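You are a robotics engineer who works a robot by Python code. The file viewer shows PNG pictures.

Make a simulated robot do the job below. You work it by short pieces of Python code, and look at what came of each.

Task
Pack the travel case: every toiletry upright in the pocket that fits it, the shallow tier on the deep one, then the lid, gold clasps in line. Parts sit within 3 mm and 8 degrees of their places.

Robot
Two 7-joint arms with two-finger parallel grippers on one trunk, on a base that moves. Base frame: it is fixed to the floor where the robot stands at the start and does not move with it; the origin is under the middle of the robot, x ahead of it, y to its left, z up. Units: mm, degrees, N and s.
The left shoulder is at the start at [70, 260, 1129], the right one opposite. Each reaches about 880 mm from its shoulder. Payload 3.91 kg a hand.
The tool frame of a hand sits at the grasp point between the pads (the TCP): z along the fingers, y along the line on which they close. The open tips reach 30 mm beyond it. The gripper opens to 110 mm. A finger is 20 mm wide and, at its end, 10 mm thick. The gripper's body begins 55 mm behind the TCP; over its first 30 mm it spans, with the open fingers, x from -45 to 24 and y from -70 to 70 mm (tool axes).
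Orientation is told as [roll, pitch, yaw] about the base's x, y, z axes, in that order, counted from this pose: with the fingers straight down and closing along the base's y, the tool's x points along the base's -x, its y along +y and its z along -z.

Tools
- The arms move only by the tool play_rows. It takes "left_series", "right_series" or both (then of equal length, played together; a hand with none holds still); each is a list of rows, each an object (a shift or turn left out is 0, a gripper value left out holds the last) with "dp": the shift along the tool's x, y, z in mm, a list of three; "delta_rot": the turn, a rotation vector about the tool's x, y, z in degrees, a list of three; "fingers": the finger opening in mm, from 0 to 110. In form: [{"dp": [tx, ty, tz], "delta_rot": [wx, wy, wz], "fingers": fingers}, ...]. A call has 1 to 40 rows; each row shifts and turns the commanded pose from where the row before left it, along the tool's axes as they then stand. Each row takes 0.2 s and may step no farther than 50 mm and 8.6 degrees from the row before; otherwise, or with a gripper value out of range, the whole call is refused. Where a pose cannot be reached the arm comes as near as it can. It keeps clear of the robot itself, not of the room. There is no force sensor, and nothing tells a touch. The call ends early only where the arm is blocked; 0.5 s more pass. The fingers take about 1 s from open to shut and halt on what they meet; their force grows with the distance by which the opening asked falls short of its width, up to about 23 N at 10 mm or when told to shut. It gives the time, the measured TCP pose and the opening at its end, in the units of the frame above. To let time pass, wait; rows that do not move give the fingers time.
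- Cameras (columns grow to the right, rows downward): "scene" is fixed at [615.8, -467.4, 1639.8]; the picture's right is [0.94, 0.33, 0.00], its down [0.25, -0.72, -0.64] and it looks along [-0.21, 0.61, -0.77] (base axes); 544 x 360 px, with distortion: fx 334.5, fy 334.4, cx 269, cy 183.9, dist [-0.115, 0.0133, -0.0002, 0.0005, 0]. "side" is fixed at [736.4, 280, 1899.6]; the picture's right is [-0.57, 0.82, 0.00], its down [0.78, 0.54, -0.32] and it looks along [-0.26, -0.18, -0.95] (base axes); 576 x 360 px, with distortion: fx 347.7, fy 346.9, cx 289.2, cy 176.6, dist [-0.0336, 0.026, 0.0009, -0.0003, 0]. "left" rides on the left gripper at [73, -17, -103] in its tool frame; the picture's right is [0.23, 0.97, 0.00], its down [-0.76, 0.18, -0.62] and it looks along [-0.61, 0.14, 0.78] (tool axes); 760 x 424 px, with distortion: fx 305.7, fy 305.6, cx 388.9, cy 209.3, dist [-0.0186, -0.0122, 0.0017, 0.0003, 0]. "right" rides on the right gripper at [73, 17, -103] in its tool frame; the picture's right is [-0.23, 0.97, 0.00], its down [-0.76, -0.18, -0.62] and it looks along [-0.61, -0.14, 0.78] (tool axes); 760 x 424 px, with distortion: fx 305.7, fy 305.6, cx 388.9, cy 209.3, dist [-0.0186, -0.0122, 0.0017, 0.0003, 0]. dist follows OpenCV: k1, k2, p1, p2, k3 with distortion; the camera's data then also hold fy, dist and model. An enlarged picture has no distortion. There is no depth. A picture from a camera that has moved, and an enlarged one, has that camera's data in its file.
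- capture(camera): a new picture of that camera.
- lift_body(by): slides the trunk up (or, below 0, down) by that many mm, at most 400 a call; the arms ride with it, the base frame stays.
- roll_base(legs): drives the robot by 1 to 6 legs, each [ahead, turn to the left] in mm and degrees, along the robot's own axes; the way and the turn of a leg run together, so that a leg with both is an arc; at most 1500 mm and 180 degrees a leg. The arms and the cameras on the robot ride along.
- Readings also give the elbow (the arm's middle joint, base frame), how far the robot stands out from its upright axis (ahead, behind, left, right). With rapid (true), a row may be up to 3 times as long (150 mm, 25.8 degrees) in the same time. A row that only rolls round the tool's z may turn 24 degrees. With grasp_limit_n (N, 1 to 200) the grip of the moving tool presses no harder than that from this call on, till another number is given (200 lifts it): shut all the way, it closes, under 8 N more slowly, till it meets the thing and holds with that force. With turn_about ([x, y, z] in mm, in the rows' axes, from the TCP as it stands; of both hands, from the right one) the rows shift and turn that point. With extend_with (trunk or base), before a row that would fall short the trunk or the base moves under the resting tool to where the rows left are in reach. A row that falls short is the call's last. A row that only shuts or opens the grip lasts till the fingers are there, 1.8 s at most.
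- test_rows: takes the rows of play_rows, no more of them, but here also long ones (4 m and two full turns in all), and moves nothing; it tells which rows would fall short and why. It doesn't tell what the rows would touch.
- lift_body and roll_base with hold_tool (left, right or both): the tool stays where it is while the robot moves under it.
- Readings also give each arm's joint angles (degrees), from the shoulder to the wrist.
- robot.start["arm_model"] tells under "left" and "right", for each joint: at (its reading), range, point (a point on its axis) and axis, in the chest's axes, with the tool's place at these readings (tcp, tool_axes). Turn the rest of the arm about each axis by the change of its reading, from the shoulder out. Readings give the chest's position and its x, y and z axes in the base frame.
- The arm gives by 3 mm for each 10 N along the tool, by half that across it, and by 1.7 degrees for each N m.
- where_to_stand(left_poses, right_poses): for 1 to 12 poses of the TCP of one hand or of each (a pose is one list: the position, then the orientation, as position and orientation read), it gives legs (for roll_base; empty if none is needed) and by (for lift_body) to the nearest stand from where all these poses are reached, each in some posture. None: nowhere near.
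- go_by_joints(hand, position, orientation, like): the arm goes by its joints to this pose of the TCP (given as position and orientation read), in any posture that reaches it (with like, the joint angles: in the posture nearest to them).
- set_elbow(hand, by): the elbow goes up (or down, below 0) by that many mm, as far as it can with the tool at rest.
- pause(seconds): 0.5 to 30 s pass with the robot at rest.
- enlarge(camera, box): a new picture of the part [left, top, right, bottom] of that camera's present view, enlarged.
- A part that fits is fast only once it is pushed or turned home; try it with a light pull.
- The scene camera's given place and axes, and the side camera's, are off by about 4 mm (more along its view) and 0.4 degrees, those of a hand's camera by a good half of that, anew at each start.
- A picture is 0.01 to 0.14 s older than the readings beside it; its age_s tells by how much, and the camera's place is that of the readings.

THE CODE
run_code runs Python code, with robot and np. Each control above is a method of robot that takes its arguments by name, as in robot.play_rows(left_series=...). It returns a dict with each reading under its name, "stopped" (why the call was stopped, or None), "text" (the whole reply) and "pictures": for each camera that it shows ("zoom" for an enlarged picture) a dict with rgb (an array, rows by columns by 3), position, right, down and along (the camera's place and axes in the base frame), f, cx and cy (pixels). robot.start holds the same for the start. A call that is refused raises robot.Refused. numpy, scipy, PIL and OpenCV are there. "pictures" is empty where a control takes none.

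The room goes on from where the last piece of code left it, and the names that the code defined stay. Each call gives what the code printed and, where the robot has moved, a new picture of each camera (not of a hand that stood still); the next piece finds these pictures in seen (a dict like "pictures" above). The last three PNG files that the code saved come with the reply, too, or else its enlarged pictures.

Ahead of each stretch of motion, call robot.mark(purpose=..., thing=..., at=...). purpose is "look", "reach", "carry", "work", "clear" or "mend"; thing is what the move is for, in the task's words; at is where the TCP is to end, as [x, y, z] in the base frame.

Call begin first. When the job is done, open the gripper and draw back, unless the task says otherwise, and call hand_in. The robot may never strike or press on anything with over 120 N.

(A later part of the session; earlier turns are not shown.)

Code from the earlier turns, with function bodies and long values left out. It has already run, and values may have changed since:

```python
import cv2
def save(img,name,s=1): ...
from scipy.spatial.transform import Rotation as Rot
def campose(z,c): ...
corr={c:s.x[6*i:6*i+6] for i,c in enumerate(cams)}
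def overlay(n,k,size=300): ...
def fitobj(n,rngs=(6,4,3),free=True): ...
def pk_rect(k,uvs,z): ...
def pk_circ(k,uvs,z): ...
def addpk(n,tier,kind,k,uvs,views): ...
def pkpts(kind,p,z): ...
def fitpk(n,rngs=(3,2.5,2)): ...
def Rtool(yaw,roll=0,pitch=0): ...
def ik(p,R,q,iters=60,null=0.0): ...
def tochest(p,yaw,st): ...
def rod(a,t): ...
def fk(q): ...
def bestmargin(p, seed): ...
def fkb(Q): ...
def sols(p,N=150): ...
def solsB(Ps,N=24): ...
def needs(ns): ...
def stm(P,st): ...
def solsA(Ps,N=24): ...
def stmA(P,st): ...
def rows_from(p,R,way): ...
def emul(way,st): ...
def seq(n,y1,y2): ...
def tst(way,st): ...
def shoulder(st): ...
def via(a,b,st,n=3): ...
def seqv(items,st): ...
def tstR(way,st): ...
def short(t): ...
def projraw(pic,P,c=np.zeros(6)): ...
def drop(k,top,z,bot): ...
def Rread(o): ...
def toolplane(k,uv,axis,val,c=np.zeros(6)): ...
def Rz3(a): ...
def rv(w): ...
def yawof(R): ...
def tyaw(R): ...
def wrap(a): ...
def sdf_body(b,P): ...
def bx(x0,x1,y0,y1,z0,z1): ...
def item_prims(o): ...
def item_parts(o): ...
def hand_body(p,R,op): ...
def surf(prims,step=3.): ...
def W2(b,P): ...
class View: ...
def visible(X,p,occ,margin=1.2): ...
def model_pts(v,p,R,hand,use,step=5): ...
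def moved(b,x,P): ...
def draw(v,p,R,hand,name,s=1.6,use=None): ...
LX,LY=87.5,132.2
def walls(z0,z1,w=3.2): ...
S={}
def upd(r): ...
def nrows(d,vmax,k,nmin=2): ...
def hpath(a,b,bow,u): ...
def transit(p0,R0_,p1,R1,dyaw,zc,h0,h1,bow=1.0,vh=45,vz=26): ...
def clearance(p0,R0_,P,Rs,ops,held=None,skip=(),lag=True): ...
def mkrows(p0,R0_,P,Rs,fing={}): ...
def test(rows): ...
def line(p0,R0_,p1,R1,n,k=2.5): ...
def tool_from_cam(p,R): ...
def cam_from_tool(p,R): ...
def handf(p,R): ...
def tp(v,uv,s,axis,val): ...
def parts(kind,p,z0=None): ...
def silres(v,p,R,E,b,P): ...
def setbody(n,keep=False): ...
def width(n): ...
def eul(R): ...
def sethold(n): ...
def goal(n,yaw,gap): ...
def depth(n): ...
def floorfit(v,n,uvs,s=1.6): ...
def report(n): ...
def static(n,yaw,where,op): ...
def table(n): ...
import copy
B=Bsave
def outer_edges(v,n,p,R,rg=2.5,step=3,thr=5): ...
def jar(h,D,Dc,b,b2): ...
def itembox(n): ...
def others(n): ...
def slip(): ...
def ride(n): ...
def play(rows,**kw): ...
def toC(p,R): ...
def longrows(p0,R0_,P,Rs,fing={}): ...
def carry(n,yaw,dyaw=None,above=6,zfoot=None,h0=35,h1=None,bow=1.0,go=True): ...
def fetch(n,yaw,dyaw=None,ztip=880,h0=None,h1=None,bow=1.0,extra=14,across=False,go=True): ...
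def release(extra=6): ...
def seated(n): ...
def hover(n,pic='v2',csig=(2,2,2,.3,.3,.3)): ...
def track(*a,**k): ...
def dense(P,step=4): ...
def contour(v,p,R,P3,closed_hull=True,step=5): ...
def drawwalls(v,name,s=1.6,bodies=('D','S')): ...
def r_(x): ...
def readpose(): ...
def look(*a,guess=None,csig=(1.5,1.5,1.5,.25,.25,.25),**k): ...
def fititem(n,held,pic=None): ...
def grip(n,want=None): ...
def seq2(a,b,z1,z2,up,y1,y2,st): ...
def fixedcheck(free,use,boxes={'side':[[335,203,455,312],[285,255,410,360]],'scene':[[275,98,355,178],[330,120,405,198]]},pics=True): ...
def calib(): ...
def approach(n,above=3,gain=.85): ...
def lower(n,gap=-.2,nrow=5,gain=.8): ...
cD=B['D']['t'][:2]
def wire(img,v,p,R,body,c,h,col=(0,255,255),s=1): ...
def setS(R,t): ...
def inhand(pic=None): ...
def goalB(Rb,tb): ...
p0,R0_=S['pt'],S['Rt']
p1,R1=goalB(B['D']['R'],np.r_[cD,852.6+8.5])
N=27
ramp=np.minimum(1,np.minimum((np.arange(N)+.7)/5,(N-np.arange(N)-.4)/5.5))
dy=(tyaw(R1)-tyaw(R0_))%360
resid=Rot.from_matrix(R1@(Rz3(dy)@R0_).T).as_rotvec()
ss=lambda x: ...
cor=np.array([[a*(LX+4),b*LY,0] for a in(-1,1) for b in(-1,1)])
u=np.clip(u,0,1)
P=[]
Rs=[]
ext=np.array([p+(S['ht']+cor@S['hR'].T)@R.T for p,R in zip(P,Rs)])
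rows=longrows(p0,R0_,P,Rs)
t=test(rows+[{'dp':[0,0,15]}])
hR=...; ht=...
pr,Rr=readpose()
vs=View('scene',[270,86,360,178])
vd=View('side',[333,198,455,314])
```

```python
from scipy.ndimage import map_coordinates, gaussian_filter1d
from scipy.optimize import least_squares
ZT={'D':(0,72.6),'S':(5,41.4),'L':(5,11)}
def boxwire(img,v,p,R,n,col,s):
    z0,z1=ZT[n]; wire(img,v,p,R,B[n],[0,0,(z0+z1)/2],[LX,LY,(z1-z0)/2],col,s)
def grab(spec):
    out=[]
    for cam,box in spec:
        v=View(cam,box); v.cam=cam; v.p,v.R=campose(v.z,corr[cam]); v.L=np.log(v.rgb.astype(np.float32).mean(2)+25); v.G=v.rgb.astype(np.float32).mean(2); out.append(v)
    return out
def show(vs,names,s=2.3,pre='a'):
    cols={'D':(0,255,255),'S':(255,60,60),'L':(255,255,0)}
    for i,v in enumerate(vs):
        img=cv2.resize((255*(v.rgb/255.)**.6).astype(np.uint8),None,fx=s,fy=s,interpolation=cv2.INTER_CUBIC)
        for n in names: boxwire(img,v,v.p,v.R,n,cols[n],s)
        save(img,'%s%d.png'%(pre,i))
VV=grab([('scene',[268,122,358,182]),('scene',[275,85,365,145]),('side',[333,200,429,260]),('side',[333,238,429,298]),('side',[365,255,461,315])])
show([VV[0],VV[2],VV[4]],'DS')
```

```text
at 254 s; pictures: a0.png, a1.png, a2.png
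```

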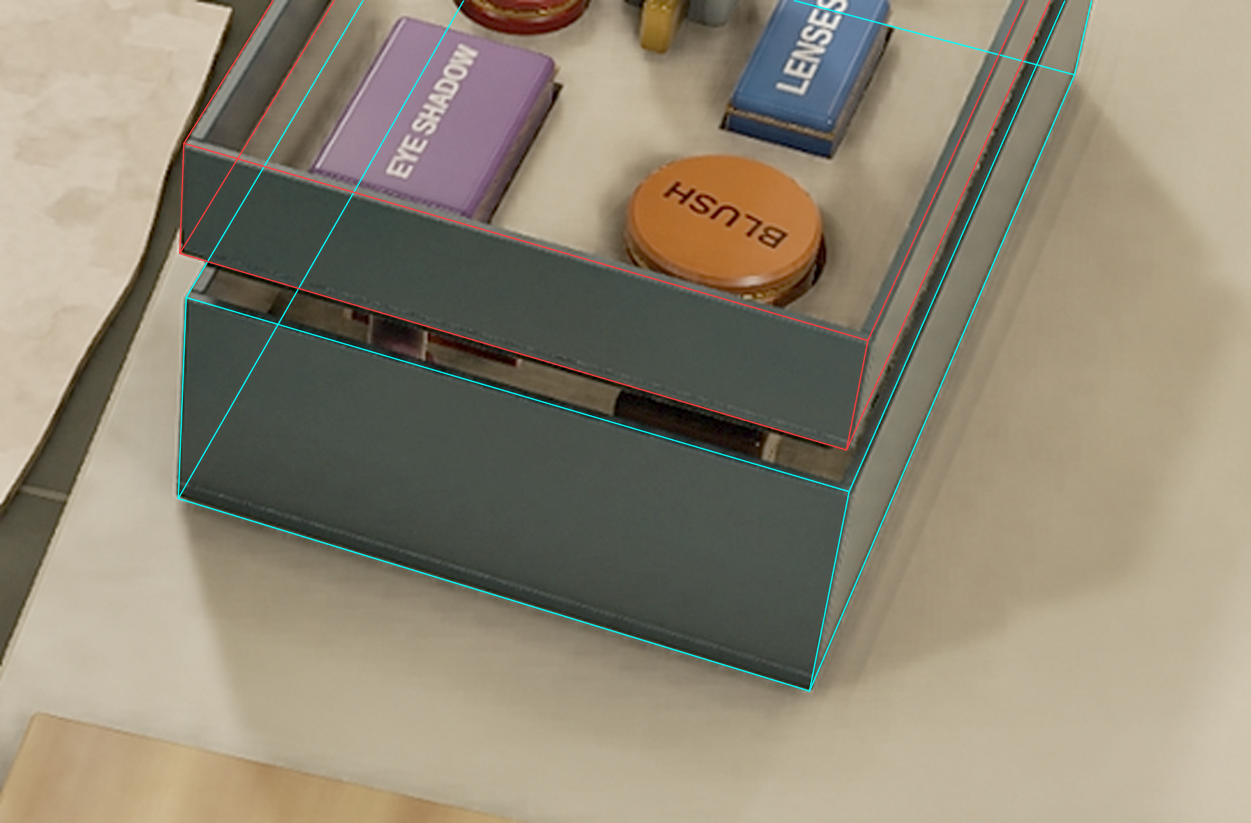

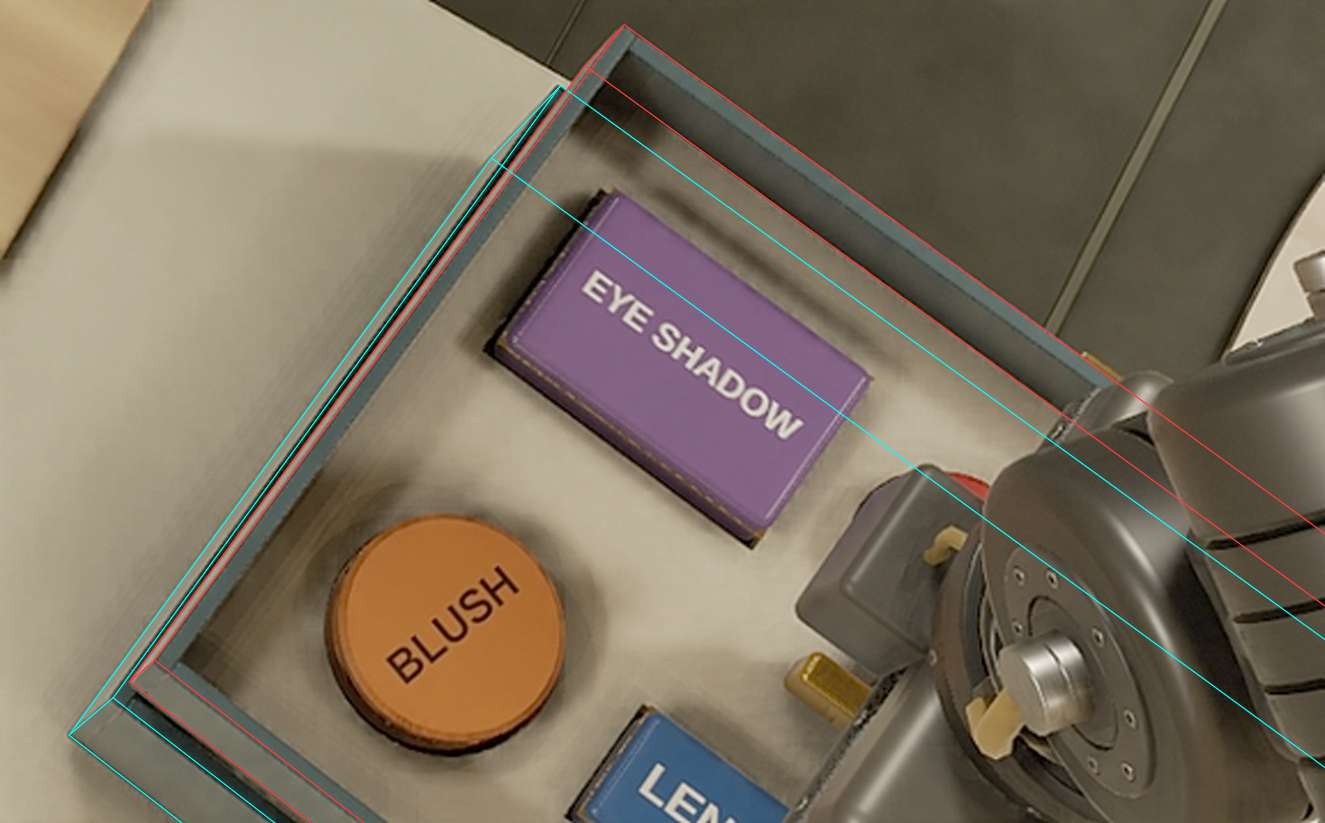

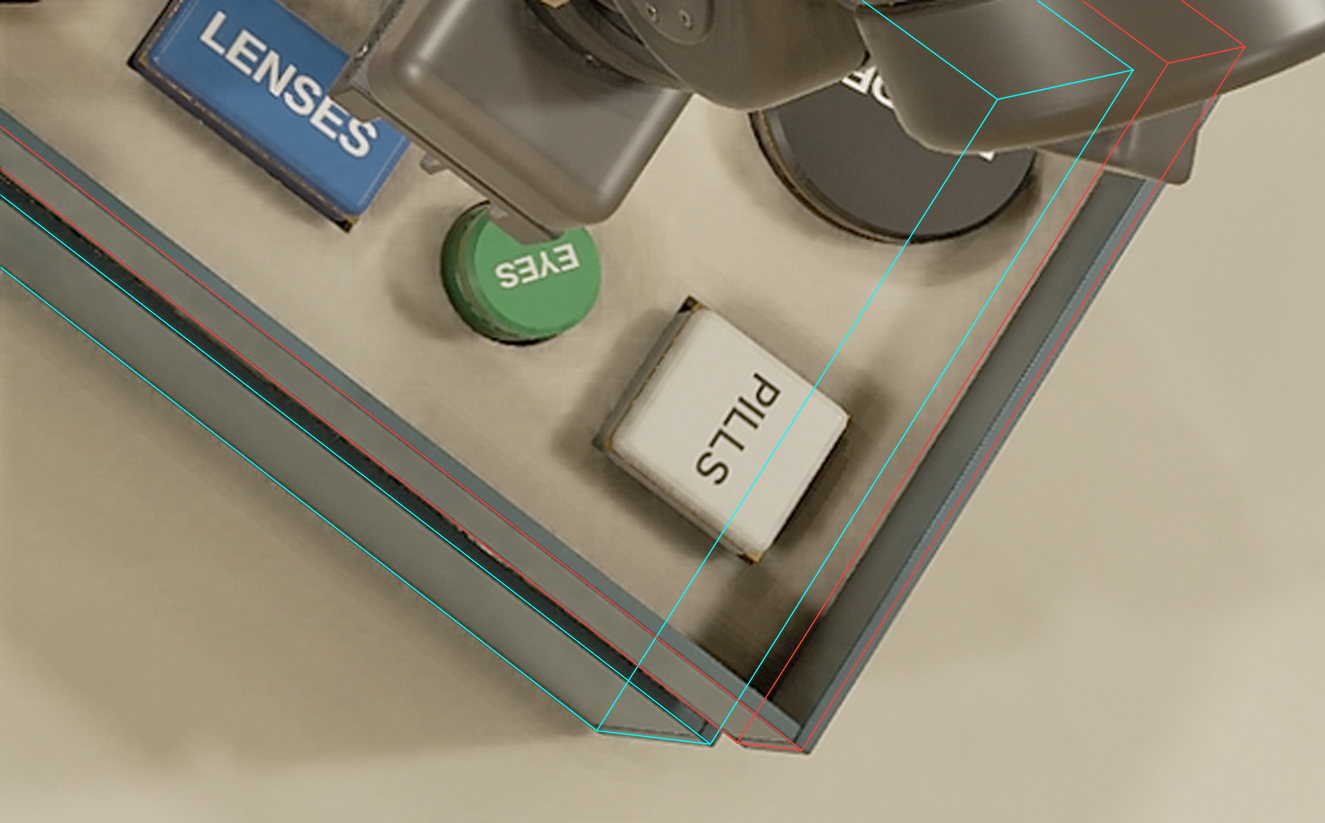

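```python
def seglist(n):
    # (camera, a, b, direction, polarity); coordinates as signs of (LX,LY) and 0/1 for bottom/top
    L=[]
    def along_y(sx,top,rs): return [((sx,r0,top),(sx,r1,top)) for r0,r1 in rs]
    def along_x(sy,top,rs): return [((r0,sy,top),(r1,sy,top)) for r0,r1 in rs]
    R3=[(-.92,-.35),(-.3,.3),(.35,.92)]; R2=[(-.9,-.05),(.05,.9)]
    for a,b in along_y(-1,1,R3): L+=[('side',a,b,(-1,0,0),1),('scene',a,b,(-1,0,0),1)]
    for a,b in along_x(1,1,R2): L+=[('side',a,b,(0,1,0),1),('scene',a,b,(0,0,1),1)]
    for a,b in along_y(-1,0,R3): L+=[('side',a,b,(-1,0,0),1 if n=='D' else -1)]
    if n=='D':
        for a,b in along_x(1,0,R2): L+=[('scene',a,b,(0,0,-1),1)]
        for a,b in along_y(-1,0,R3): L+=[('scene',a,b,(-1,0,0),1)]
    else:
        for a,b in along_x(-1,1,[(-.9,-.5),(-.45,.1)]): L+=[('side',a,b,(0,-1,0),1)]
        for a,b in along_y(-1,0,R3): L+=[('scene',a,b,(-1,0,0),-1)]
        for a,b in along_x(1,0,R2): L+=[('side',a,b,(0,1,0),-1)]
    V=lambda sx,sy:((sx,sy,.15),(sx,sy,.85))
    L+=[('side',*V(-1,-1),(0,-1,0),1),('scene',*V(1,1),(1,0,0),1),('scene',*V(-1,1),(-1,0,0),1),('scene',*V(-1,-1),(-1,0,0),1)]
    return L
def bpt(n,c,d=np.zeros(4)):
    z0,z1=ZT[n]; z1=z1+(d[2] if n=='D' else d[3]); return np.array([c[0]*(LX+d[0]),c[1]*(LY+d[1]),z0+(z1-z0)*c[2]])
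def measure(VV,names,rng=3.0,segf=None):
    M_=[]
    for n in names:
        for cam,a,b,dr,pol in (segf or seglist)(n):
            for v in VV:
                if v.cam!=cam: continue
                A,Bb=bpt(n,a),bpt(n,b); X=W2(B[n],A+(Bb-A)*np.linspace(0,1,60)[:,None]); q=v.proj(X,v.p,v.R); h,w=v.G.shape
                if q.min()<6 or q[:,0].max()>w-7 or q[:,1].max()>h-7: continue
                t=q[-1]-q[0]; t/=np.linalg.norm(t); nn=np.array([-t[1],t[0]]); qd=v.proj(X[30:31]+B[n]['R']@np.array(dr,float),v.p,v.R)[0]-q[30]
                if qd@nn<0: nn=-nn
                s=np.arange(-8,8.01,.1); pts=q[:,None]+s[None,:,None]*nn
                pf=map_coordinates(v.G,[pts[...,1],pts[...,0]],order=1,mode='nearest').mean(0); g=gaussian_filter1d(pf,5,order=1)*10*pol
                ok=np.abs(s)<=rng; j=np.argmax(np.where(ok,g,-1e9))
                if abs(s[j])<rng-.05 and g[j]>1.5: M_.append((n,v,a,b,nn,q[30]+nn*s[j],s[j],g[j]))
                break
    return M_
def solve(M_,n='S',verbose=True,tilt=.2):
    def res(x,raw=False):
        out=[]
        for m,v,a,b,nn,q,s_,g in M_:
            bd={'R':B[m]['R'],'t':B[m]['t']}
            if m==n: bd={'R':rv(x[3:6])@bd['R'],'t':bd['t']+x[:3]}
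            c=np.array(a)+(np.array(b)-np.array(a))*30/59
            X=W2(bd,bpt(m,c,x[6:10])[None]); o=10 if v.cam=='side' else 14
            X=B['D']['t']+(X-B['D']['t'])@Rz3(x[o+3]).T+x[o:o+3]
            out.append((v.proj(X,v.p,v.R)[0]-q)@nn)
        if raw: return np.array(out)
        return np.r_[np.array(out)/.3,x[:3]/3,x[3:5]/tilt,x[5]/1,x[6:10]/.5,x[10:13]/.7,x[13]/.1,x[14:17]/.7,x[17]/.1]
    s=least_squares(res,np.zeros(18),loss='soft_l1'); x=s.x; sd=np.sqrt(np.diag(np.linalg.inv(s.jac.T@s.jac))); e=res(x,True)
    if verbose:
        for (m,v,a,b,nn,q,s_,g),ee in zip(M_,e): print(m,v.cam,a,b,'off %.2f g %.1f res %.2f'%(s_,g,ee))
    print('d',x[:6],'sd',sd[:6],'dims',x[6:10],'cams',x[10:],'rms %.2f n %d'%(e.std(),len(e)))
    return rv(x[3:6])@B[n]['R'],B[n]['t']+x[:3]
def rel(n,on='D'):
    d=B[n]['t']-B[on]['t']; w=Rot.from_matrix(B[n]['R']@B[on]['R'].T).as_rotvec(degrees=True); print(n,'minus',on,d,'rot',w); return d,w
M_=measure(VV,'DS'); Rb,tb=solve(M_); setS(Rb,tb); rel('S')
```

```text
D side (-1, -0.92, 1) (-1, -0.35, 1) off 1.20 g 33.0 res -0.04
D scene (-1, -0.92, 1) (-1, -0.35, 1) off 0.80 g 42.0 res 0.14
D side (-1, -0.3, 1) (-1, 0.3, 1) off 1.20 g 29.7 res -0.04
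D scene (-1, -0.3, 1) (-1, 0.3, 1) off 1.30 g 35.9 res -0.16
D side (-1, 0.35, 1) (-1, 0.92, 1) off 1.50 g 29.6 res -0.34
D scene (-1, 0.35, 1) (-1, 0.92, 1) off 1.60 g 34.8 res -0.25
D side (-0.9, 1, 1) (-0.05, 1, 1) off 1.50 g 49.1 res -0.03
D side (0.05, 1, 1) (0.9, 1, 1) off 1.50 g 46.2 res -0.04
D side (-1, -0.92, 0) (-1, -0.35, 0) off 0.60 g 16.9 res -0.07
D side (-1, -0.3, 0) (-1, 0.3, 0) off 0.60 g 18.5 res -0.05
D side (-1, 0.35, 0) (-1, 0.92, 0) off 0.80 g 18.2 res -0.25
D scene (-0.9, 1, 0) (-0.05, 1, 0) off -0.30 g 21.1 res -0.02
D scene (0.05, 1, 0) (0.9, 1, 0) off -0.50 g 18.3 res 0.29
D scene (-1, -0.92, 0) (-1, -0.35, 0) off 0.20 g 16.4 res 0.34
D scene (-1, -0.3, 0) (-1, 0.3, 0) off 0.30 g 17.7 res 0.41
D scene (-1, 0.35, 0) (-1, 0.92, 0) off 0.50 g 18.3 res 0.38
D side (-1, -1, 0.15) (-1, -1, 0.85) off 1.40 g 38.2 res -0.15
D scene (1, 1, 0.15) (1, 1, 0.85) off 0.80 g 58.2 res -0.27
D scene (-1, 1, 0.15) (-1, 1, 0.85) off 1.00 g 21.0 res 0.10
D scene (-1, -1, 0.15) (-1, -1, 0.85) off 0.60 g 40.5 res 0.15
S side (-1, -0.92, 1) (-1, -0.35, 1) off 0.80 g 18.1 res 0.18
S scene (-1, -0.92, 1) (-1, -0.35, 1) off 1.00 g 26.0 res -0.18
S side (-1, -0.3, 1) (-1, 0.3, 1) off 1.20 g 14.6 res 0.15
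S scene (-1, -0.3, 1) (-1, 0.3, 1) off 1.50 g 25.5 res -0.22
S side (-1, 0.35, 1) (-1, 0.92, 1) off 1.60 g 16.7 res 0.10
S scene (-1, 0.35, 1) (-1, 0.92, 1) off 2.20 g 25.2 res -0.38
S side (-0.9, 1, 1) (-0.05, 1, 1) off 0.50 g 38.4 res -0.03
S scene (-0.9, 1, 1) (-0.05, 1, 1) off -1.40 g 12.2 res 0.09
S side (0.05, 1, 1) (0.9, 1, 1) off 0.80 g 31.3 res -0.13
S scene (0.05, 1, 1) (0.9, 1, 1) off -1.30 g 26.0 res -0.02
S side (-1, -0.92, 0) (-1, -0.35, 0) off 0.80 g 20.7 res -0.13
S side (-1, -0.3, 0) (-1, 0.3, 0) off 0.70 g 21.6 res 0.32
S side (-1, 0.35, 0) (-1, 0.92, 0) off 1.10 g 19.9 res 0.26
S scene (-1, -0.92, 0) (-1, -0.35, 0) off 0.50 g 25.5 res 0.10
S scene (-1, -0.3, 0) (-1, 0.3, 0) off 1.30 g 27.3 res -0.24
S scene (-1, 0.35, 0) (-1, 0.92, 0) off 1.50 g 21.8 res 0.04
S side (-0.9, 1, 0) (-0.05, 1, 0) off -0.00 g 51.4 res 0.08
S side (0.05, 1, 0) (0.9, 1, 0) off 0.20 g 50.2 res 0.08
S side (-1, -1, 0.15) (-1, -1, 0.85) off 2.00 g 49.0 res 0.03
S scene (1, 1, 0.15) (1, 1, 0.85) off -0.30 g 11.0 res 0.18
S scene (-1, 1, 0.15) (-1, 1, 0.85) off 1.80 g 21.4 res -0.02
S scene (-1, -1, 0.15) (-1, -1, 0.85) off 0.90 g 48.6 res -0.08
d [ 0.11  0.64 -0.64  0.27  0.08  0.07] sd [0.14 0.15 0.63 0.17 0.13 0.05] dims [ 0.46  0.63 -1.6  -0.39] cams [-0.12 -0.04  0.31  0.01  0.06  0.61  0.25  0.06] rms 0.19 n 42
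S minus D [-1.73  1.51 80.21] rot [ 0.36  0.09 -0.26]
at 254 s; pictures: none, as the robot has not moved
```

```python
SPEC=[('scene',[268,122,358,182]),('scene',[275,85,365,145]),('side',[333,200,429,260]),('side',[333,238,429,298]),('side',[365,255,461,315])]
def movebody(n,d,w,us,zs):
    """shift the held body by d (world) and turn it by w about its own origin"""
    b=B[n]; Rt=b['R']@S['hR'].T; pt=b['t']-Rt@S['ht']; P=[];Rs=[]
    for u,z in zip(us,zs):
        Rb=rv(np.array(w)*u)@b['R']; tb=b['t']+np.array([d[0]*u,d[1]*u,d[2]*z]); p,R=goalB(Rb,tb); P.append(p);Rs.append(R)
    before=readpose(); r=play(mkrows(pt,Rt,P,Rs)); after=readpose()
    print('  read moved',after[0]-before[0],Rot.from_matrix(after[1]@before[1].T).as_rotvec(degrees=True),'asked',P[-1]-pt,w)
    S['pt'],S['Rt']=P[-1],Rs[-1]
    if n=='S': setS(Rb,tb)
    else: B[n]['R'],B[n]['t']=Rb,tb
    return r
movebody('S',[1.5,-1.2,-5.3],[-.22,-.05,.25],[.6,1,1],[.3,.8,1])
VV=grab(SPEC); M_=measure(VV,'DS'); Rb,tb=solve(M_,verbose=False); setS(Rb,tb); rel('S')
show([VV[0],VV[2],VV[4]],'DS')
```

```text
t 255.1 stop None read [469.8 474.1 904.4] [0.3, -0.2, -93.1] camTCP [468.6  472.25 903.65] [  0.29  -0.21 -93.27] op 7.7 q [86, 80, -105, 105, -72, -6, 32] chest z 1260.9
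  read moved [ 2.2  -1.2  -4.26] [-0.47 -0.02  0.49] asked [ 1.46 -1.02 -5.3 ] [-0.22, -0.05, 0.25]
d [ 1.17 -1.77  2.1   0.2   0.07  0.11] sd [0.18 0.2  0.87 0.21 0.16 0.07] dims [ 0.31  0.25 -2.07 -0.36] cams [0.14 1.05 0.25 0.06 0.07 0.36 0.15 0.06] rms 0.32 n 39
S minus D [ 0.94 -1.47 77.01] rot [0.34 0.11 0.1 ]
at 255 s; pictures: scene, left, side, a0.png, a1.png, a2.png
```

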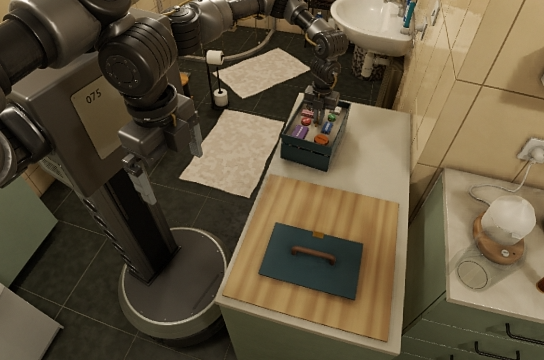

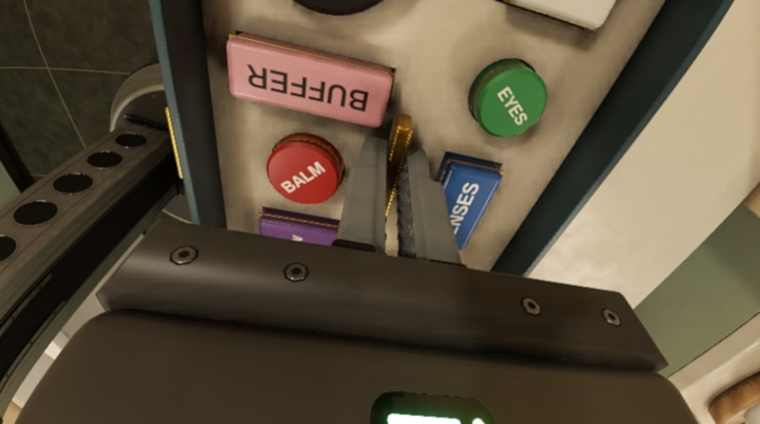

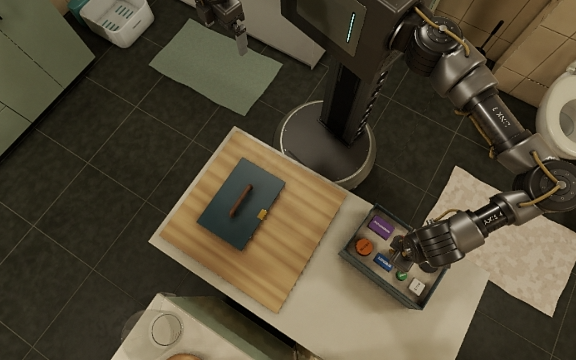

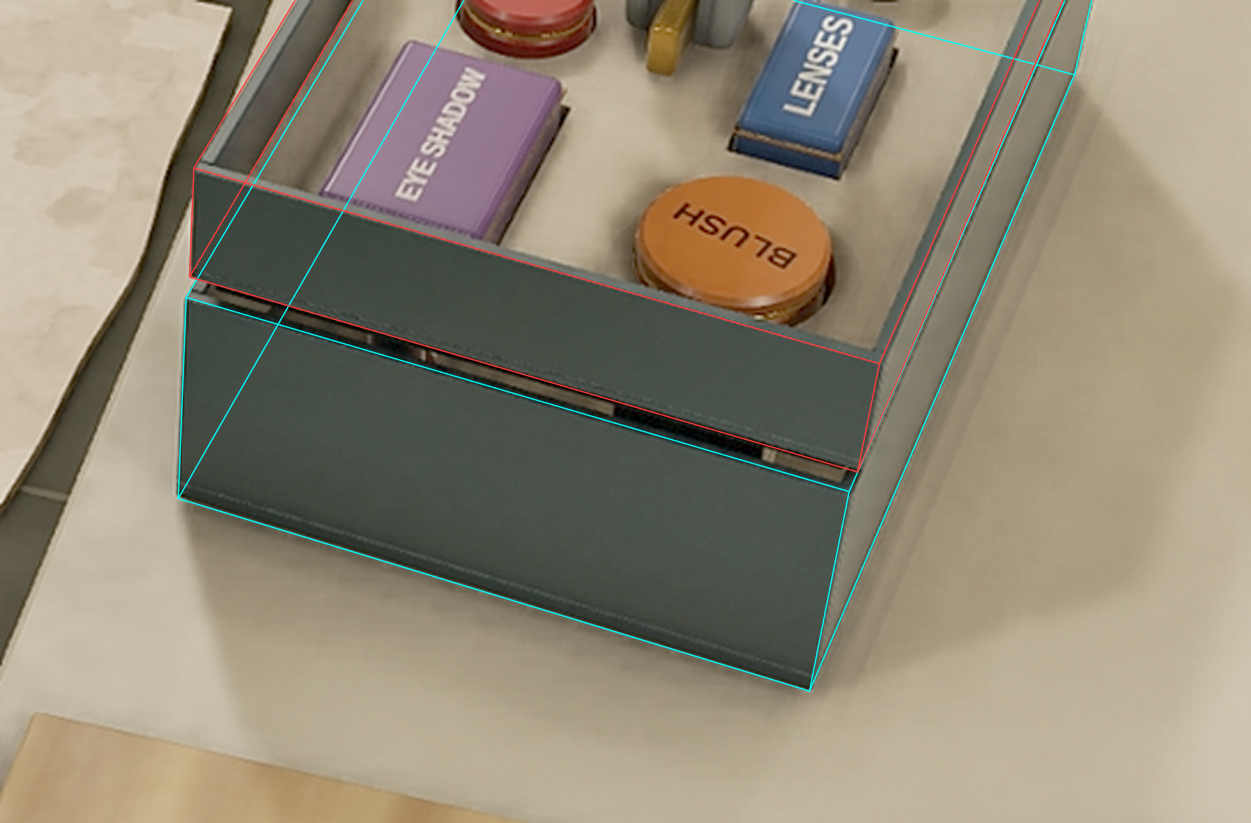

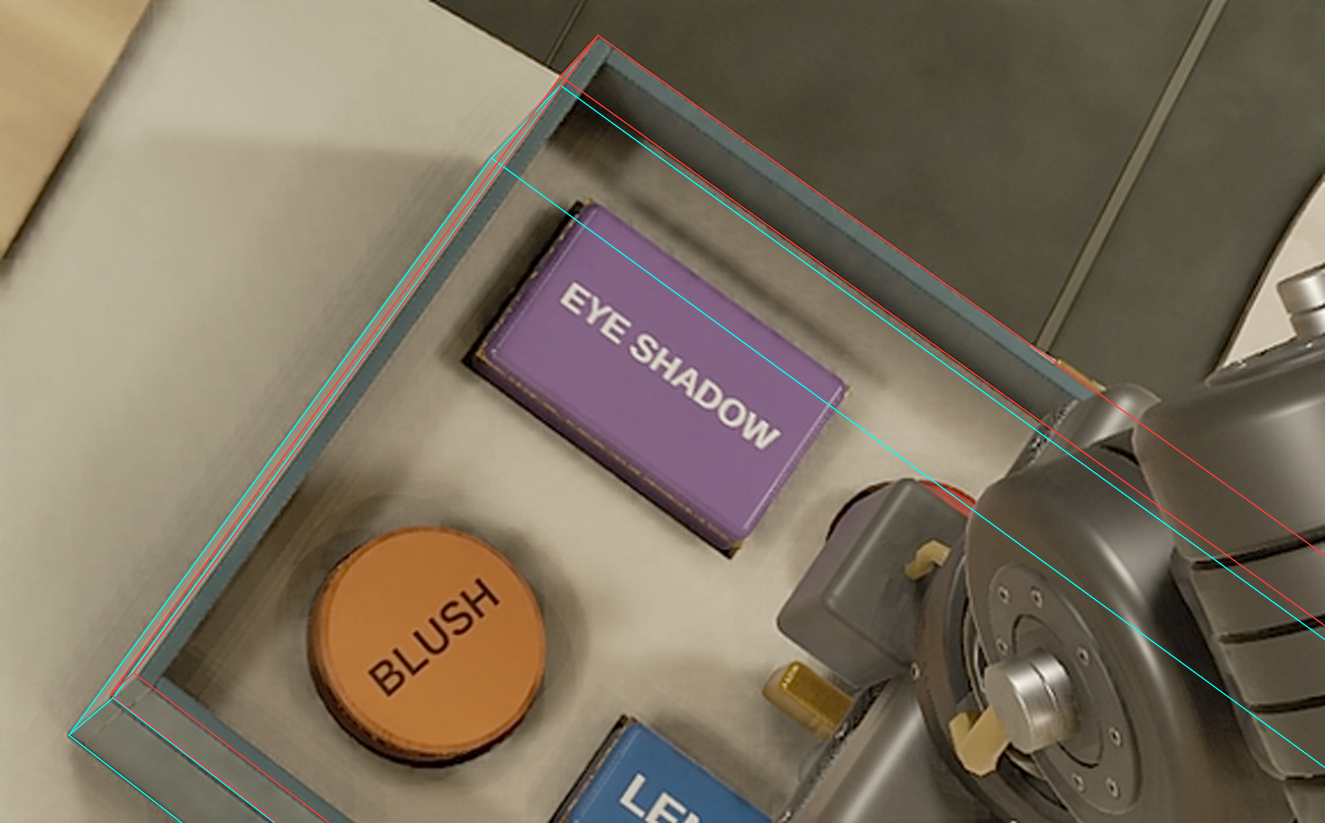

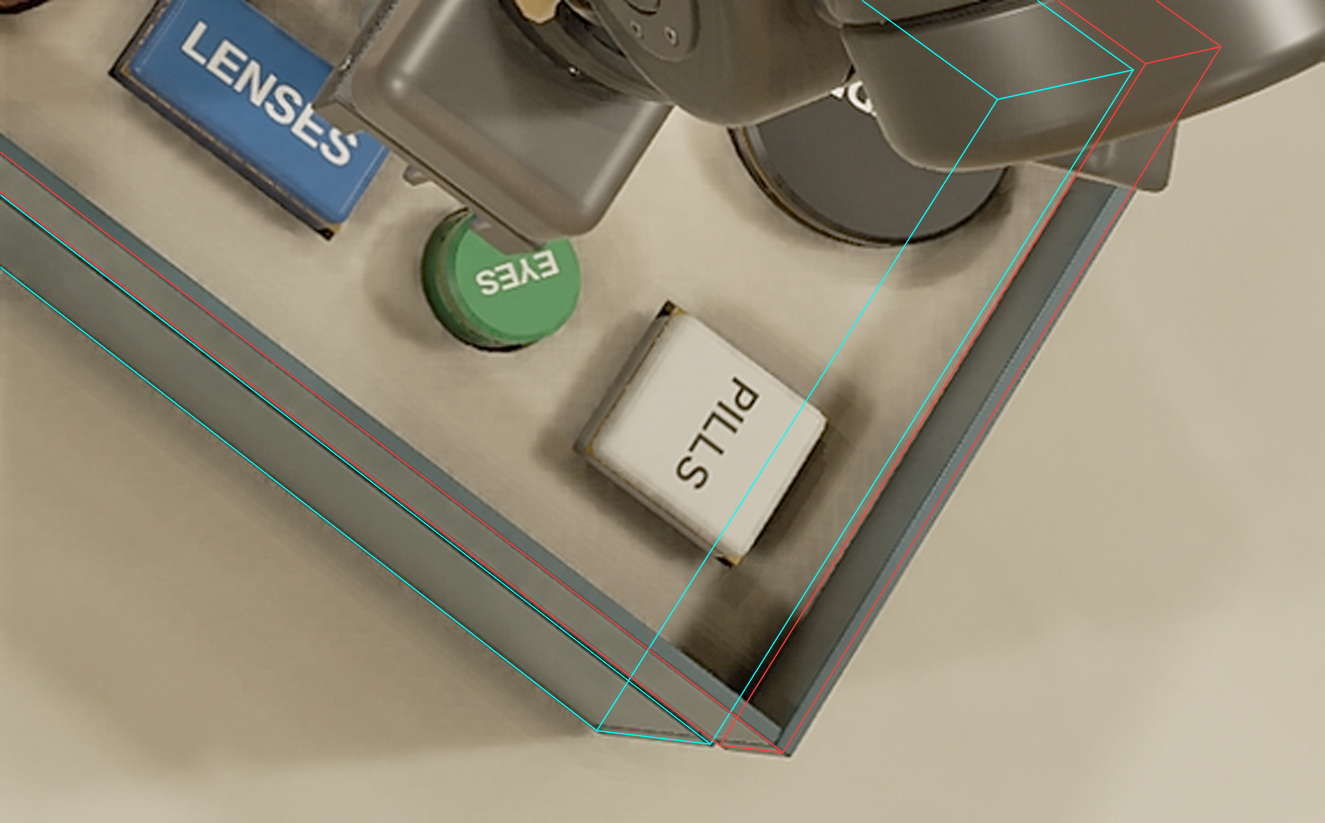

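```python
NU=np.array([0.46,0.63,-1.6,-0.39,-0.12,-0.04,0.31,0.01,0.06,0.61,0.25,0.06])
def solve6(M_,n='S',verbose=True,tilt=.2,zs=3,nu=None):
    nu=NU if nu is None else nu
    def res(x,raw=False):
        out=[]
        for m,v,a,b,nn,q,s_,g in M_:
            bd={'R':rv(x[3:6])@B[m]['R'],'t':B[m]['t']+x[:3]}
            c=np.array(a)+(np.array(b)-np.array(a))*30/59
            X=W2(bd,bpt(m,c,nu[:4])[None]); o=4 if v.cam=='side' else 8
            X=B['D']['t']+(X-B['D']['t'])@Rz3(nu[o+3]).T+nu[o:o+3]
            out.append((v.proj(X,v.p,v.R)[0]-q)@nn)
        if raw: return np.array(out)
        return np.r_[np.array(out)/.3,x[:2]/3,x[2]/zs,x[3:5]/tilt,x[5]/1]
    s=least_squares(res,np.zeros(6),loss='soft_l1'); x=s.x; sd=np.sqrt(np.diag(np.linalg.inv(s.jac.T@s.jac))); e=res(x,True)
    if verbose:
        for (m,v,a,b,nn,q,s_,g),ee in zip(M_,e): print(m,v.cam,a,b,'off %.2f g %.1f res %.2f'%(s_,g,ee))
    print('d',x[:6],'sd',sd[:6],'rms %.2f n %d'%(e.std(),len(e)))
    return rv(x[3:6])@B[n]['R'],B[n]['t']+x[:3]
segtop=lambda n:[s for s in seglist(n) if s[1][2]>0]
for it in range(2):
    M_=measure(VV,'S',segf=segtop); Rb,tb=solve6(M_,verbose=it==1,tilt=.3); setS(Rb,tb); rel('S')
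pr,Rr=readpose(); print('by reading',pr+Rr@S['ht']-B['D']['t'],Rot.from_matrix(Rr@S['hR']@B['D']['R'].T).as_rotvec(degrees=True))
```

```text
d [-0.09  1.04 -1.91 -0.31  0.02  0.16] sd [0.12 0.18 0.53 0.22 0.16 0.04] rms 0.11 n 14
S minus D [ 0.85 -0.42 75.11] rot [0.03 0.13 0.26]
S side (-1, -0.92, 1) (-1, -0.35, 1) off 0.70 g 18.8 res -0.16
S scene (-1, -0.92, 1) (-1, -0.35, 1) off 0.80 g 27.1 res -0.25
S side (-1, -0.3, 1) (-1, 0.3, 1) off 0.60 g 15.3 res 0.06
S scene (-1, -0.3, 1) (-1, 0.3, 1) off 0.90 g 26.6 res -0.11
S side (-1, 0.35, 1) (-1, 0.92, 1) off 0.60 g 17.8 res 0.17
S scene (-1, 0.35, 1) (-1, 0.92, 1) off 1.20 g 25.9 res -0.14
S side (-0.9, 1, 1) (-0.05, 1, 1) off 1.30 g 36.2 res 0.05
S scene (-0.9, 1, 1) (-0.05, 1, 1) off -0.10 g 12.5 res -0.05
S side (0.05, 1, 1) (0.9, 1, 1) off 1.50 g 31.5 res -0.14
S scene (0.05, 1, 1) (0.9, 1, 1) off -0.30 g 26.1 res 0.08
S side (-0.9, -1, 1) (-0.5, -1, 1) off 2.20 g 48.9 res -0.32
S side (-0.45, -1, 1) (0.1, -1, 1) off 1.80 g 45.8 res 0.04
S side (-1, -1, 0.15) (-1, -1, 0.85) off 1.30 g 47.3 res 0.11
S scene (1, 1, 0.15) (1, 1, 0.85) off 0.70 g 63.6 res -0.21
S scene (-1, 1, 0.15) (-1, 1, 0.85) off 1.20 g 20.7 res -0.01
S scene (-1, -1, 0.15) (-1, -1, 0.85) off 0.70 g 47.5 res 0.08
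d [0.01 0.14 0.33 0.15 0.01 0.  ] sd [0.12 0.1  0.31 0.1  0.14 0.04] rms 0.14 n 16
S minus D [ 0.86 -0.29 75.43] rot [0.18 0.14 0.26]
by reading [ 0.39 -0.72 76.6 ] [-0.38 -0.01  0.17]
at 255 s; pictures: none, as the robot has not moved
```

```python
movebody('S',[-.55,.15,-5.3],[0,0,-.17],[.9,1,1],[.2,.6,1])
VV=grab(SPEC)
for it in range(3):
    M_=measure(VV,'S',segf=segtop,rng=3.5); Rb,tb=solve6(M_,verbose=False,tilt=.4); setS(Rb,tb); rel('S')
keep=copy.deepcopy(B); hR,ht=inhand(None); B.update(keep)
show([VV[0],VV[4]],'')
```

```text
t 256.2 stop None read [468.  472.7 900.3] [0.2, -0.6, -93.3] camTCP [468.49 472.51 897.96] [  0.07  -0.58 -93.26] op 7.7 q [85, 80, -105, 105, -71, -5, 31] chest z 1260.9
  read moved [-0.96 -0.57 -4.89] [-0.38  0.18 -0.1 ] asked [-0.55  0.15 -5.3 ] [0, 0, -0.17]
d [-0.17 -0.96  1.47 -0.34  0.37  0.03] sd [0.14 0.1  0.31 0.11 0.16 0.04] rms 0.14 n 16
S minus D [ 0.14 -1.09 71.6 ] rot [-0.16  0.51  0.12]
d [-0.04  0.02 -0.09 -0.01  0.05  0.01] sd [0.13 0.1  0.31 0.1  0.16 0.04] rms 0.14 n 16
S minus D [ 0.1  -1.07 71.51] rot [-0.17  0.56  0.13]
d [ 0.02  0.02  0.06  0.02 -0.03 -0.01] sd [0.13 0.1  0.31 0.1  0.16 0.04] rms 0.13 n 16
S minus D [ 0.11 -1.06 71.57] rot [-0.15  0.53  0.12]
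  track n 670 mad 0.06  tool by vision [467.61 474.09 898.88] [  0.25  -0.58 -93.47] minus reading [-0.64  1.49 -0.25] [ 0.18 -0.   -0.21]
  in-hand change [-0.04 -0.07  0.01] [ 0.15 -0.06  0.01]
at 256 s; pictures: scene, left, side, a0.png, a1.png
```

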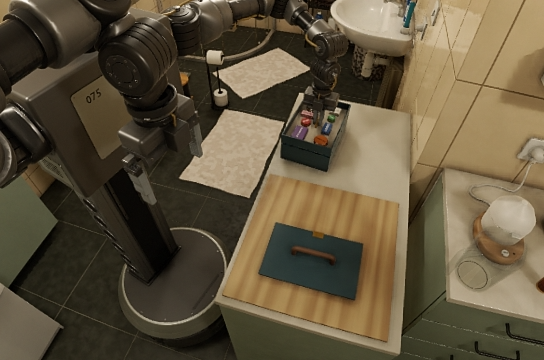

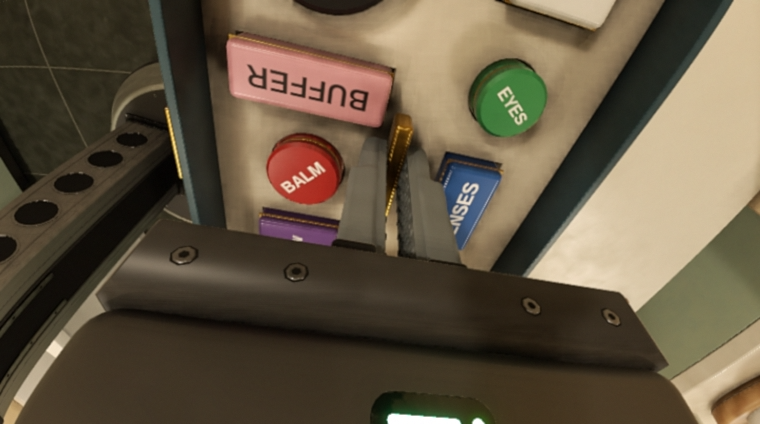

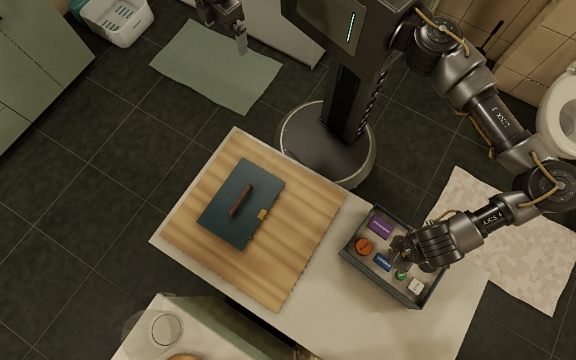

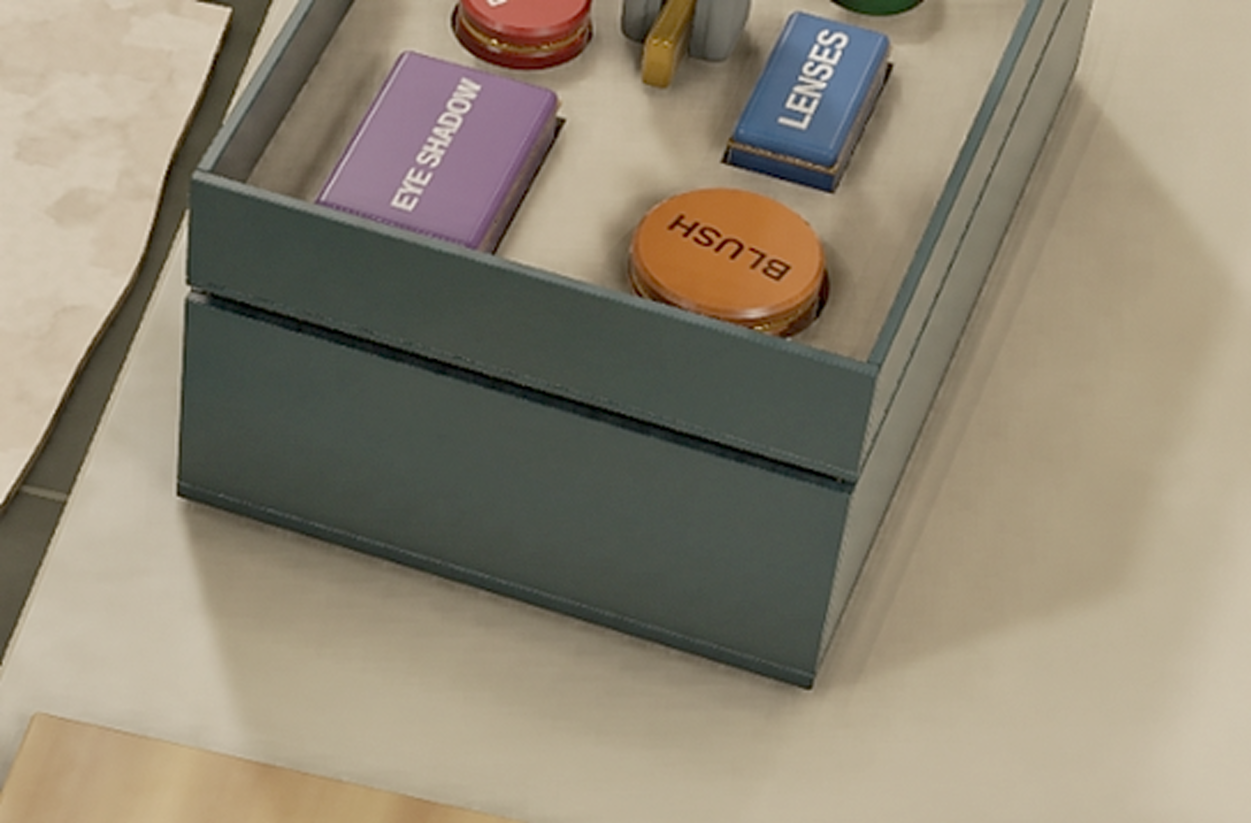

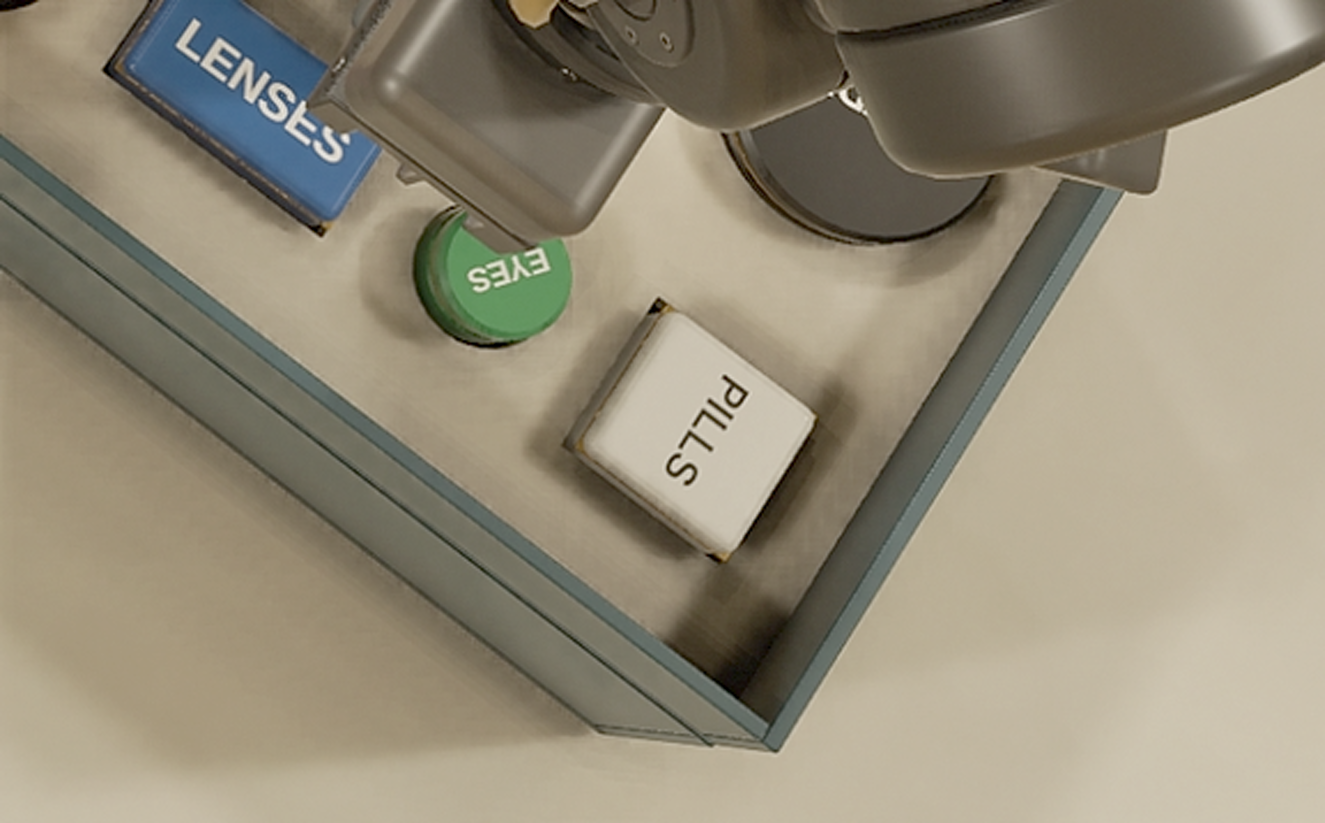

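```python
movebody('S',[0,.85,-3.6],[0,0,-.05],[1,1,1,1],[0,.15,.65,1])
VV=grab(SPEC)
for it in range(3):
    M_=measure(VV,'S',segf=segtop,rng=3.5); Rb,tb=solve6(M_,verbose=False,tilt=.4); setS(Rb,tb); rel('S')
keep=copy.deepcopy(B); hR,ht=inhand(None); B.update(keep)
show([VV[0],VV[4]],'')
```

```text
t 257.6 stop None read [468.1 473.6 895.5] [0.2, 0.3, -93.5] camTCP [466.72 472.28 896.75] [  0.16   0.16 -93.41] op 7.7 q [85, 80, -105, 105, -70, -6, 32] chest z 1260.9
  read moved [-0.83  0.34 -3.  ] [ 0.81 -0.09 -0.18] asked [ 0.    0.85 -3.6 ] [0, 0, -0.05]
d [-0.98  0.07 -0.57  0.59 -0.06 -0.06] sd [0.13 0.1  0.32 0.11 0.16 0.04] rms 0.14 n 16
S minus D [-0.87 -0.14 67.4 ] rot [0.44 0.47 0.02]
d [-0.    0.01  0.05  0.03  0.02 -0.  ] sd [0.13 0.1  0.31 0.11 0.16 0.04] rms 0.15 n 16
S minus D [-0.87 -0.13 67.46] rot [0.47 0.49 0.02]
d [ 0.   -0.   -0.05 -0.02 -0.01  0.  ] sd [0.13 0.1  0.32 0.11 0.16 0.04] rms 0.15 n 16
S minus D [-0.87 -0.13 67.4 ] rot [0.45 0.48 0.02]
  track n 668 mad 0.06  tool by vision [466.75 474.39 895.87] [  0.34   0.37 -93.7 ] minus reading [-0.66  1.44 -0.25] [ 0.18  0.21 -0.29]
  in-hand change [-0.1  -0.08  0.01] [ 0.19 -0.19 -0.05]
at 258 s; pictures: scene, left, side, a0.png, a1.png
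```

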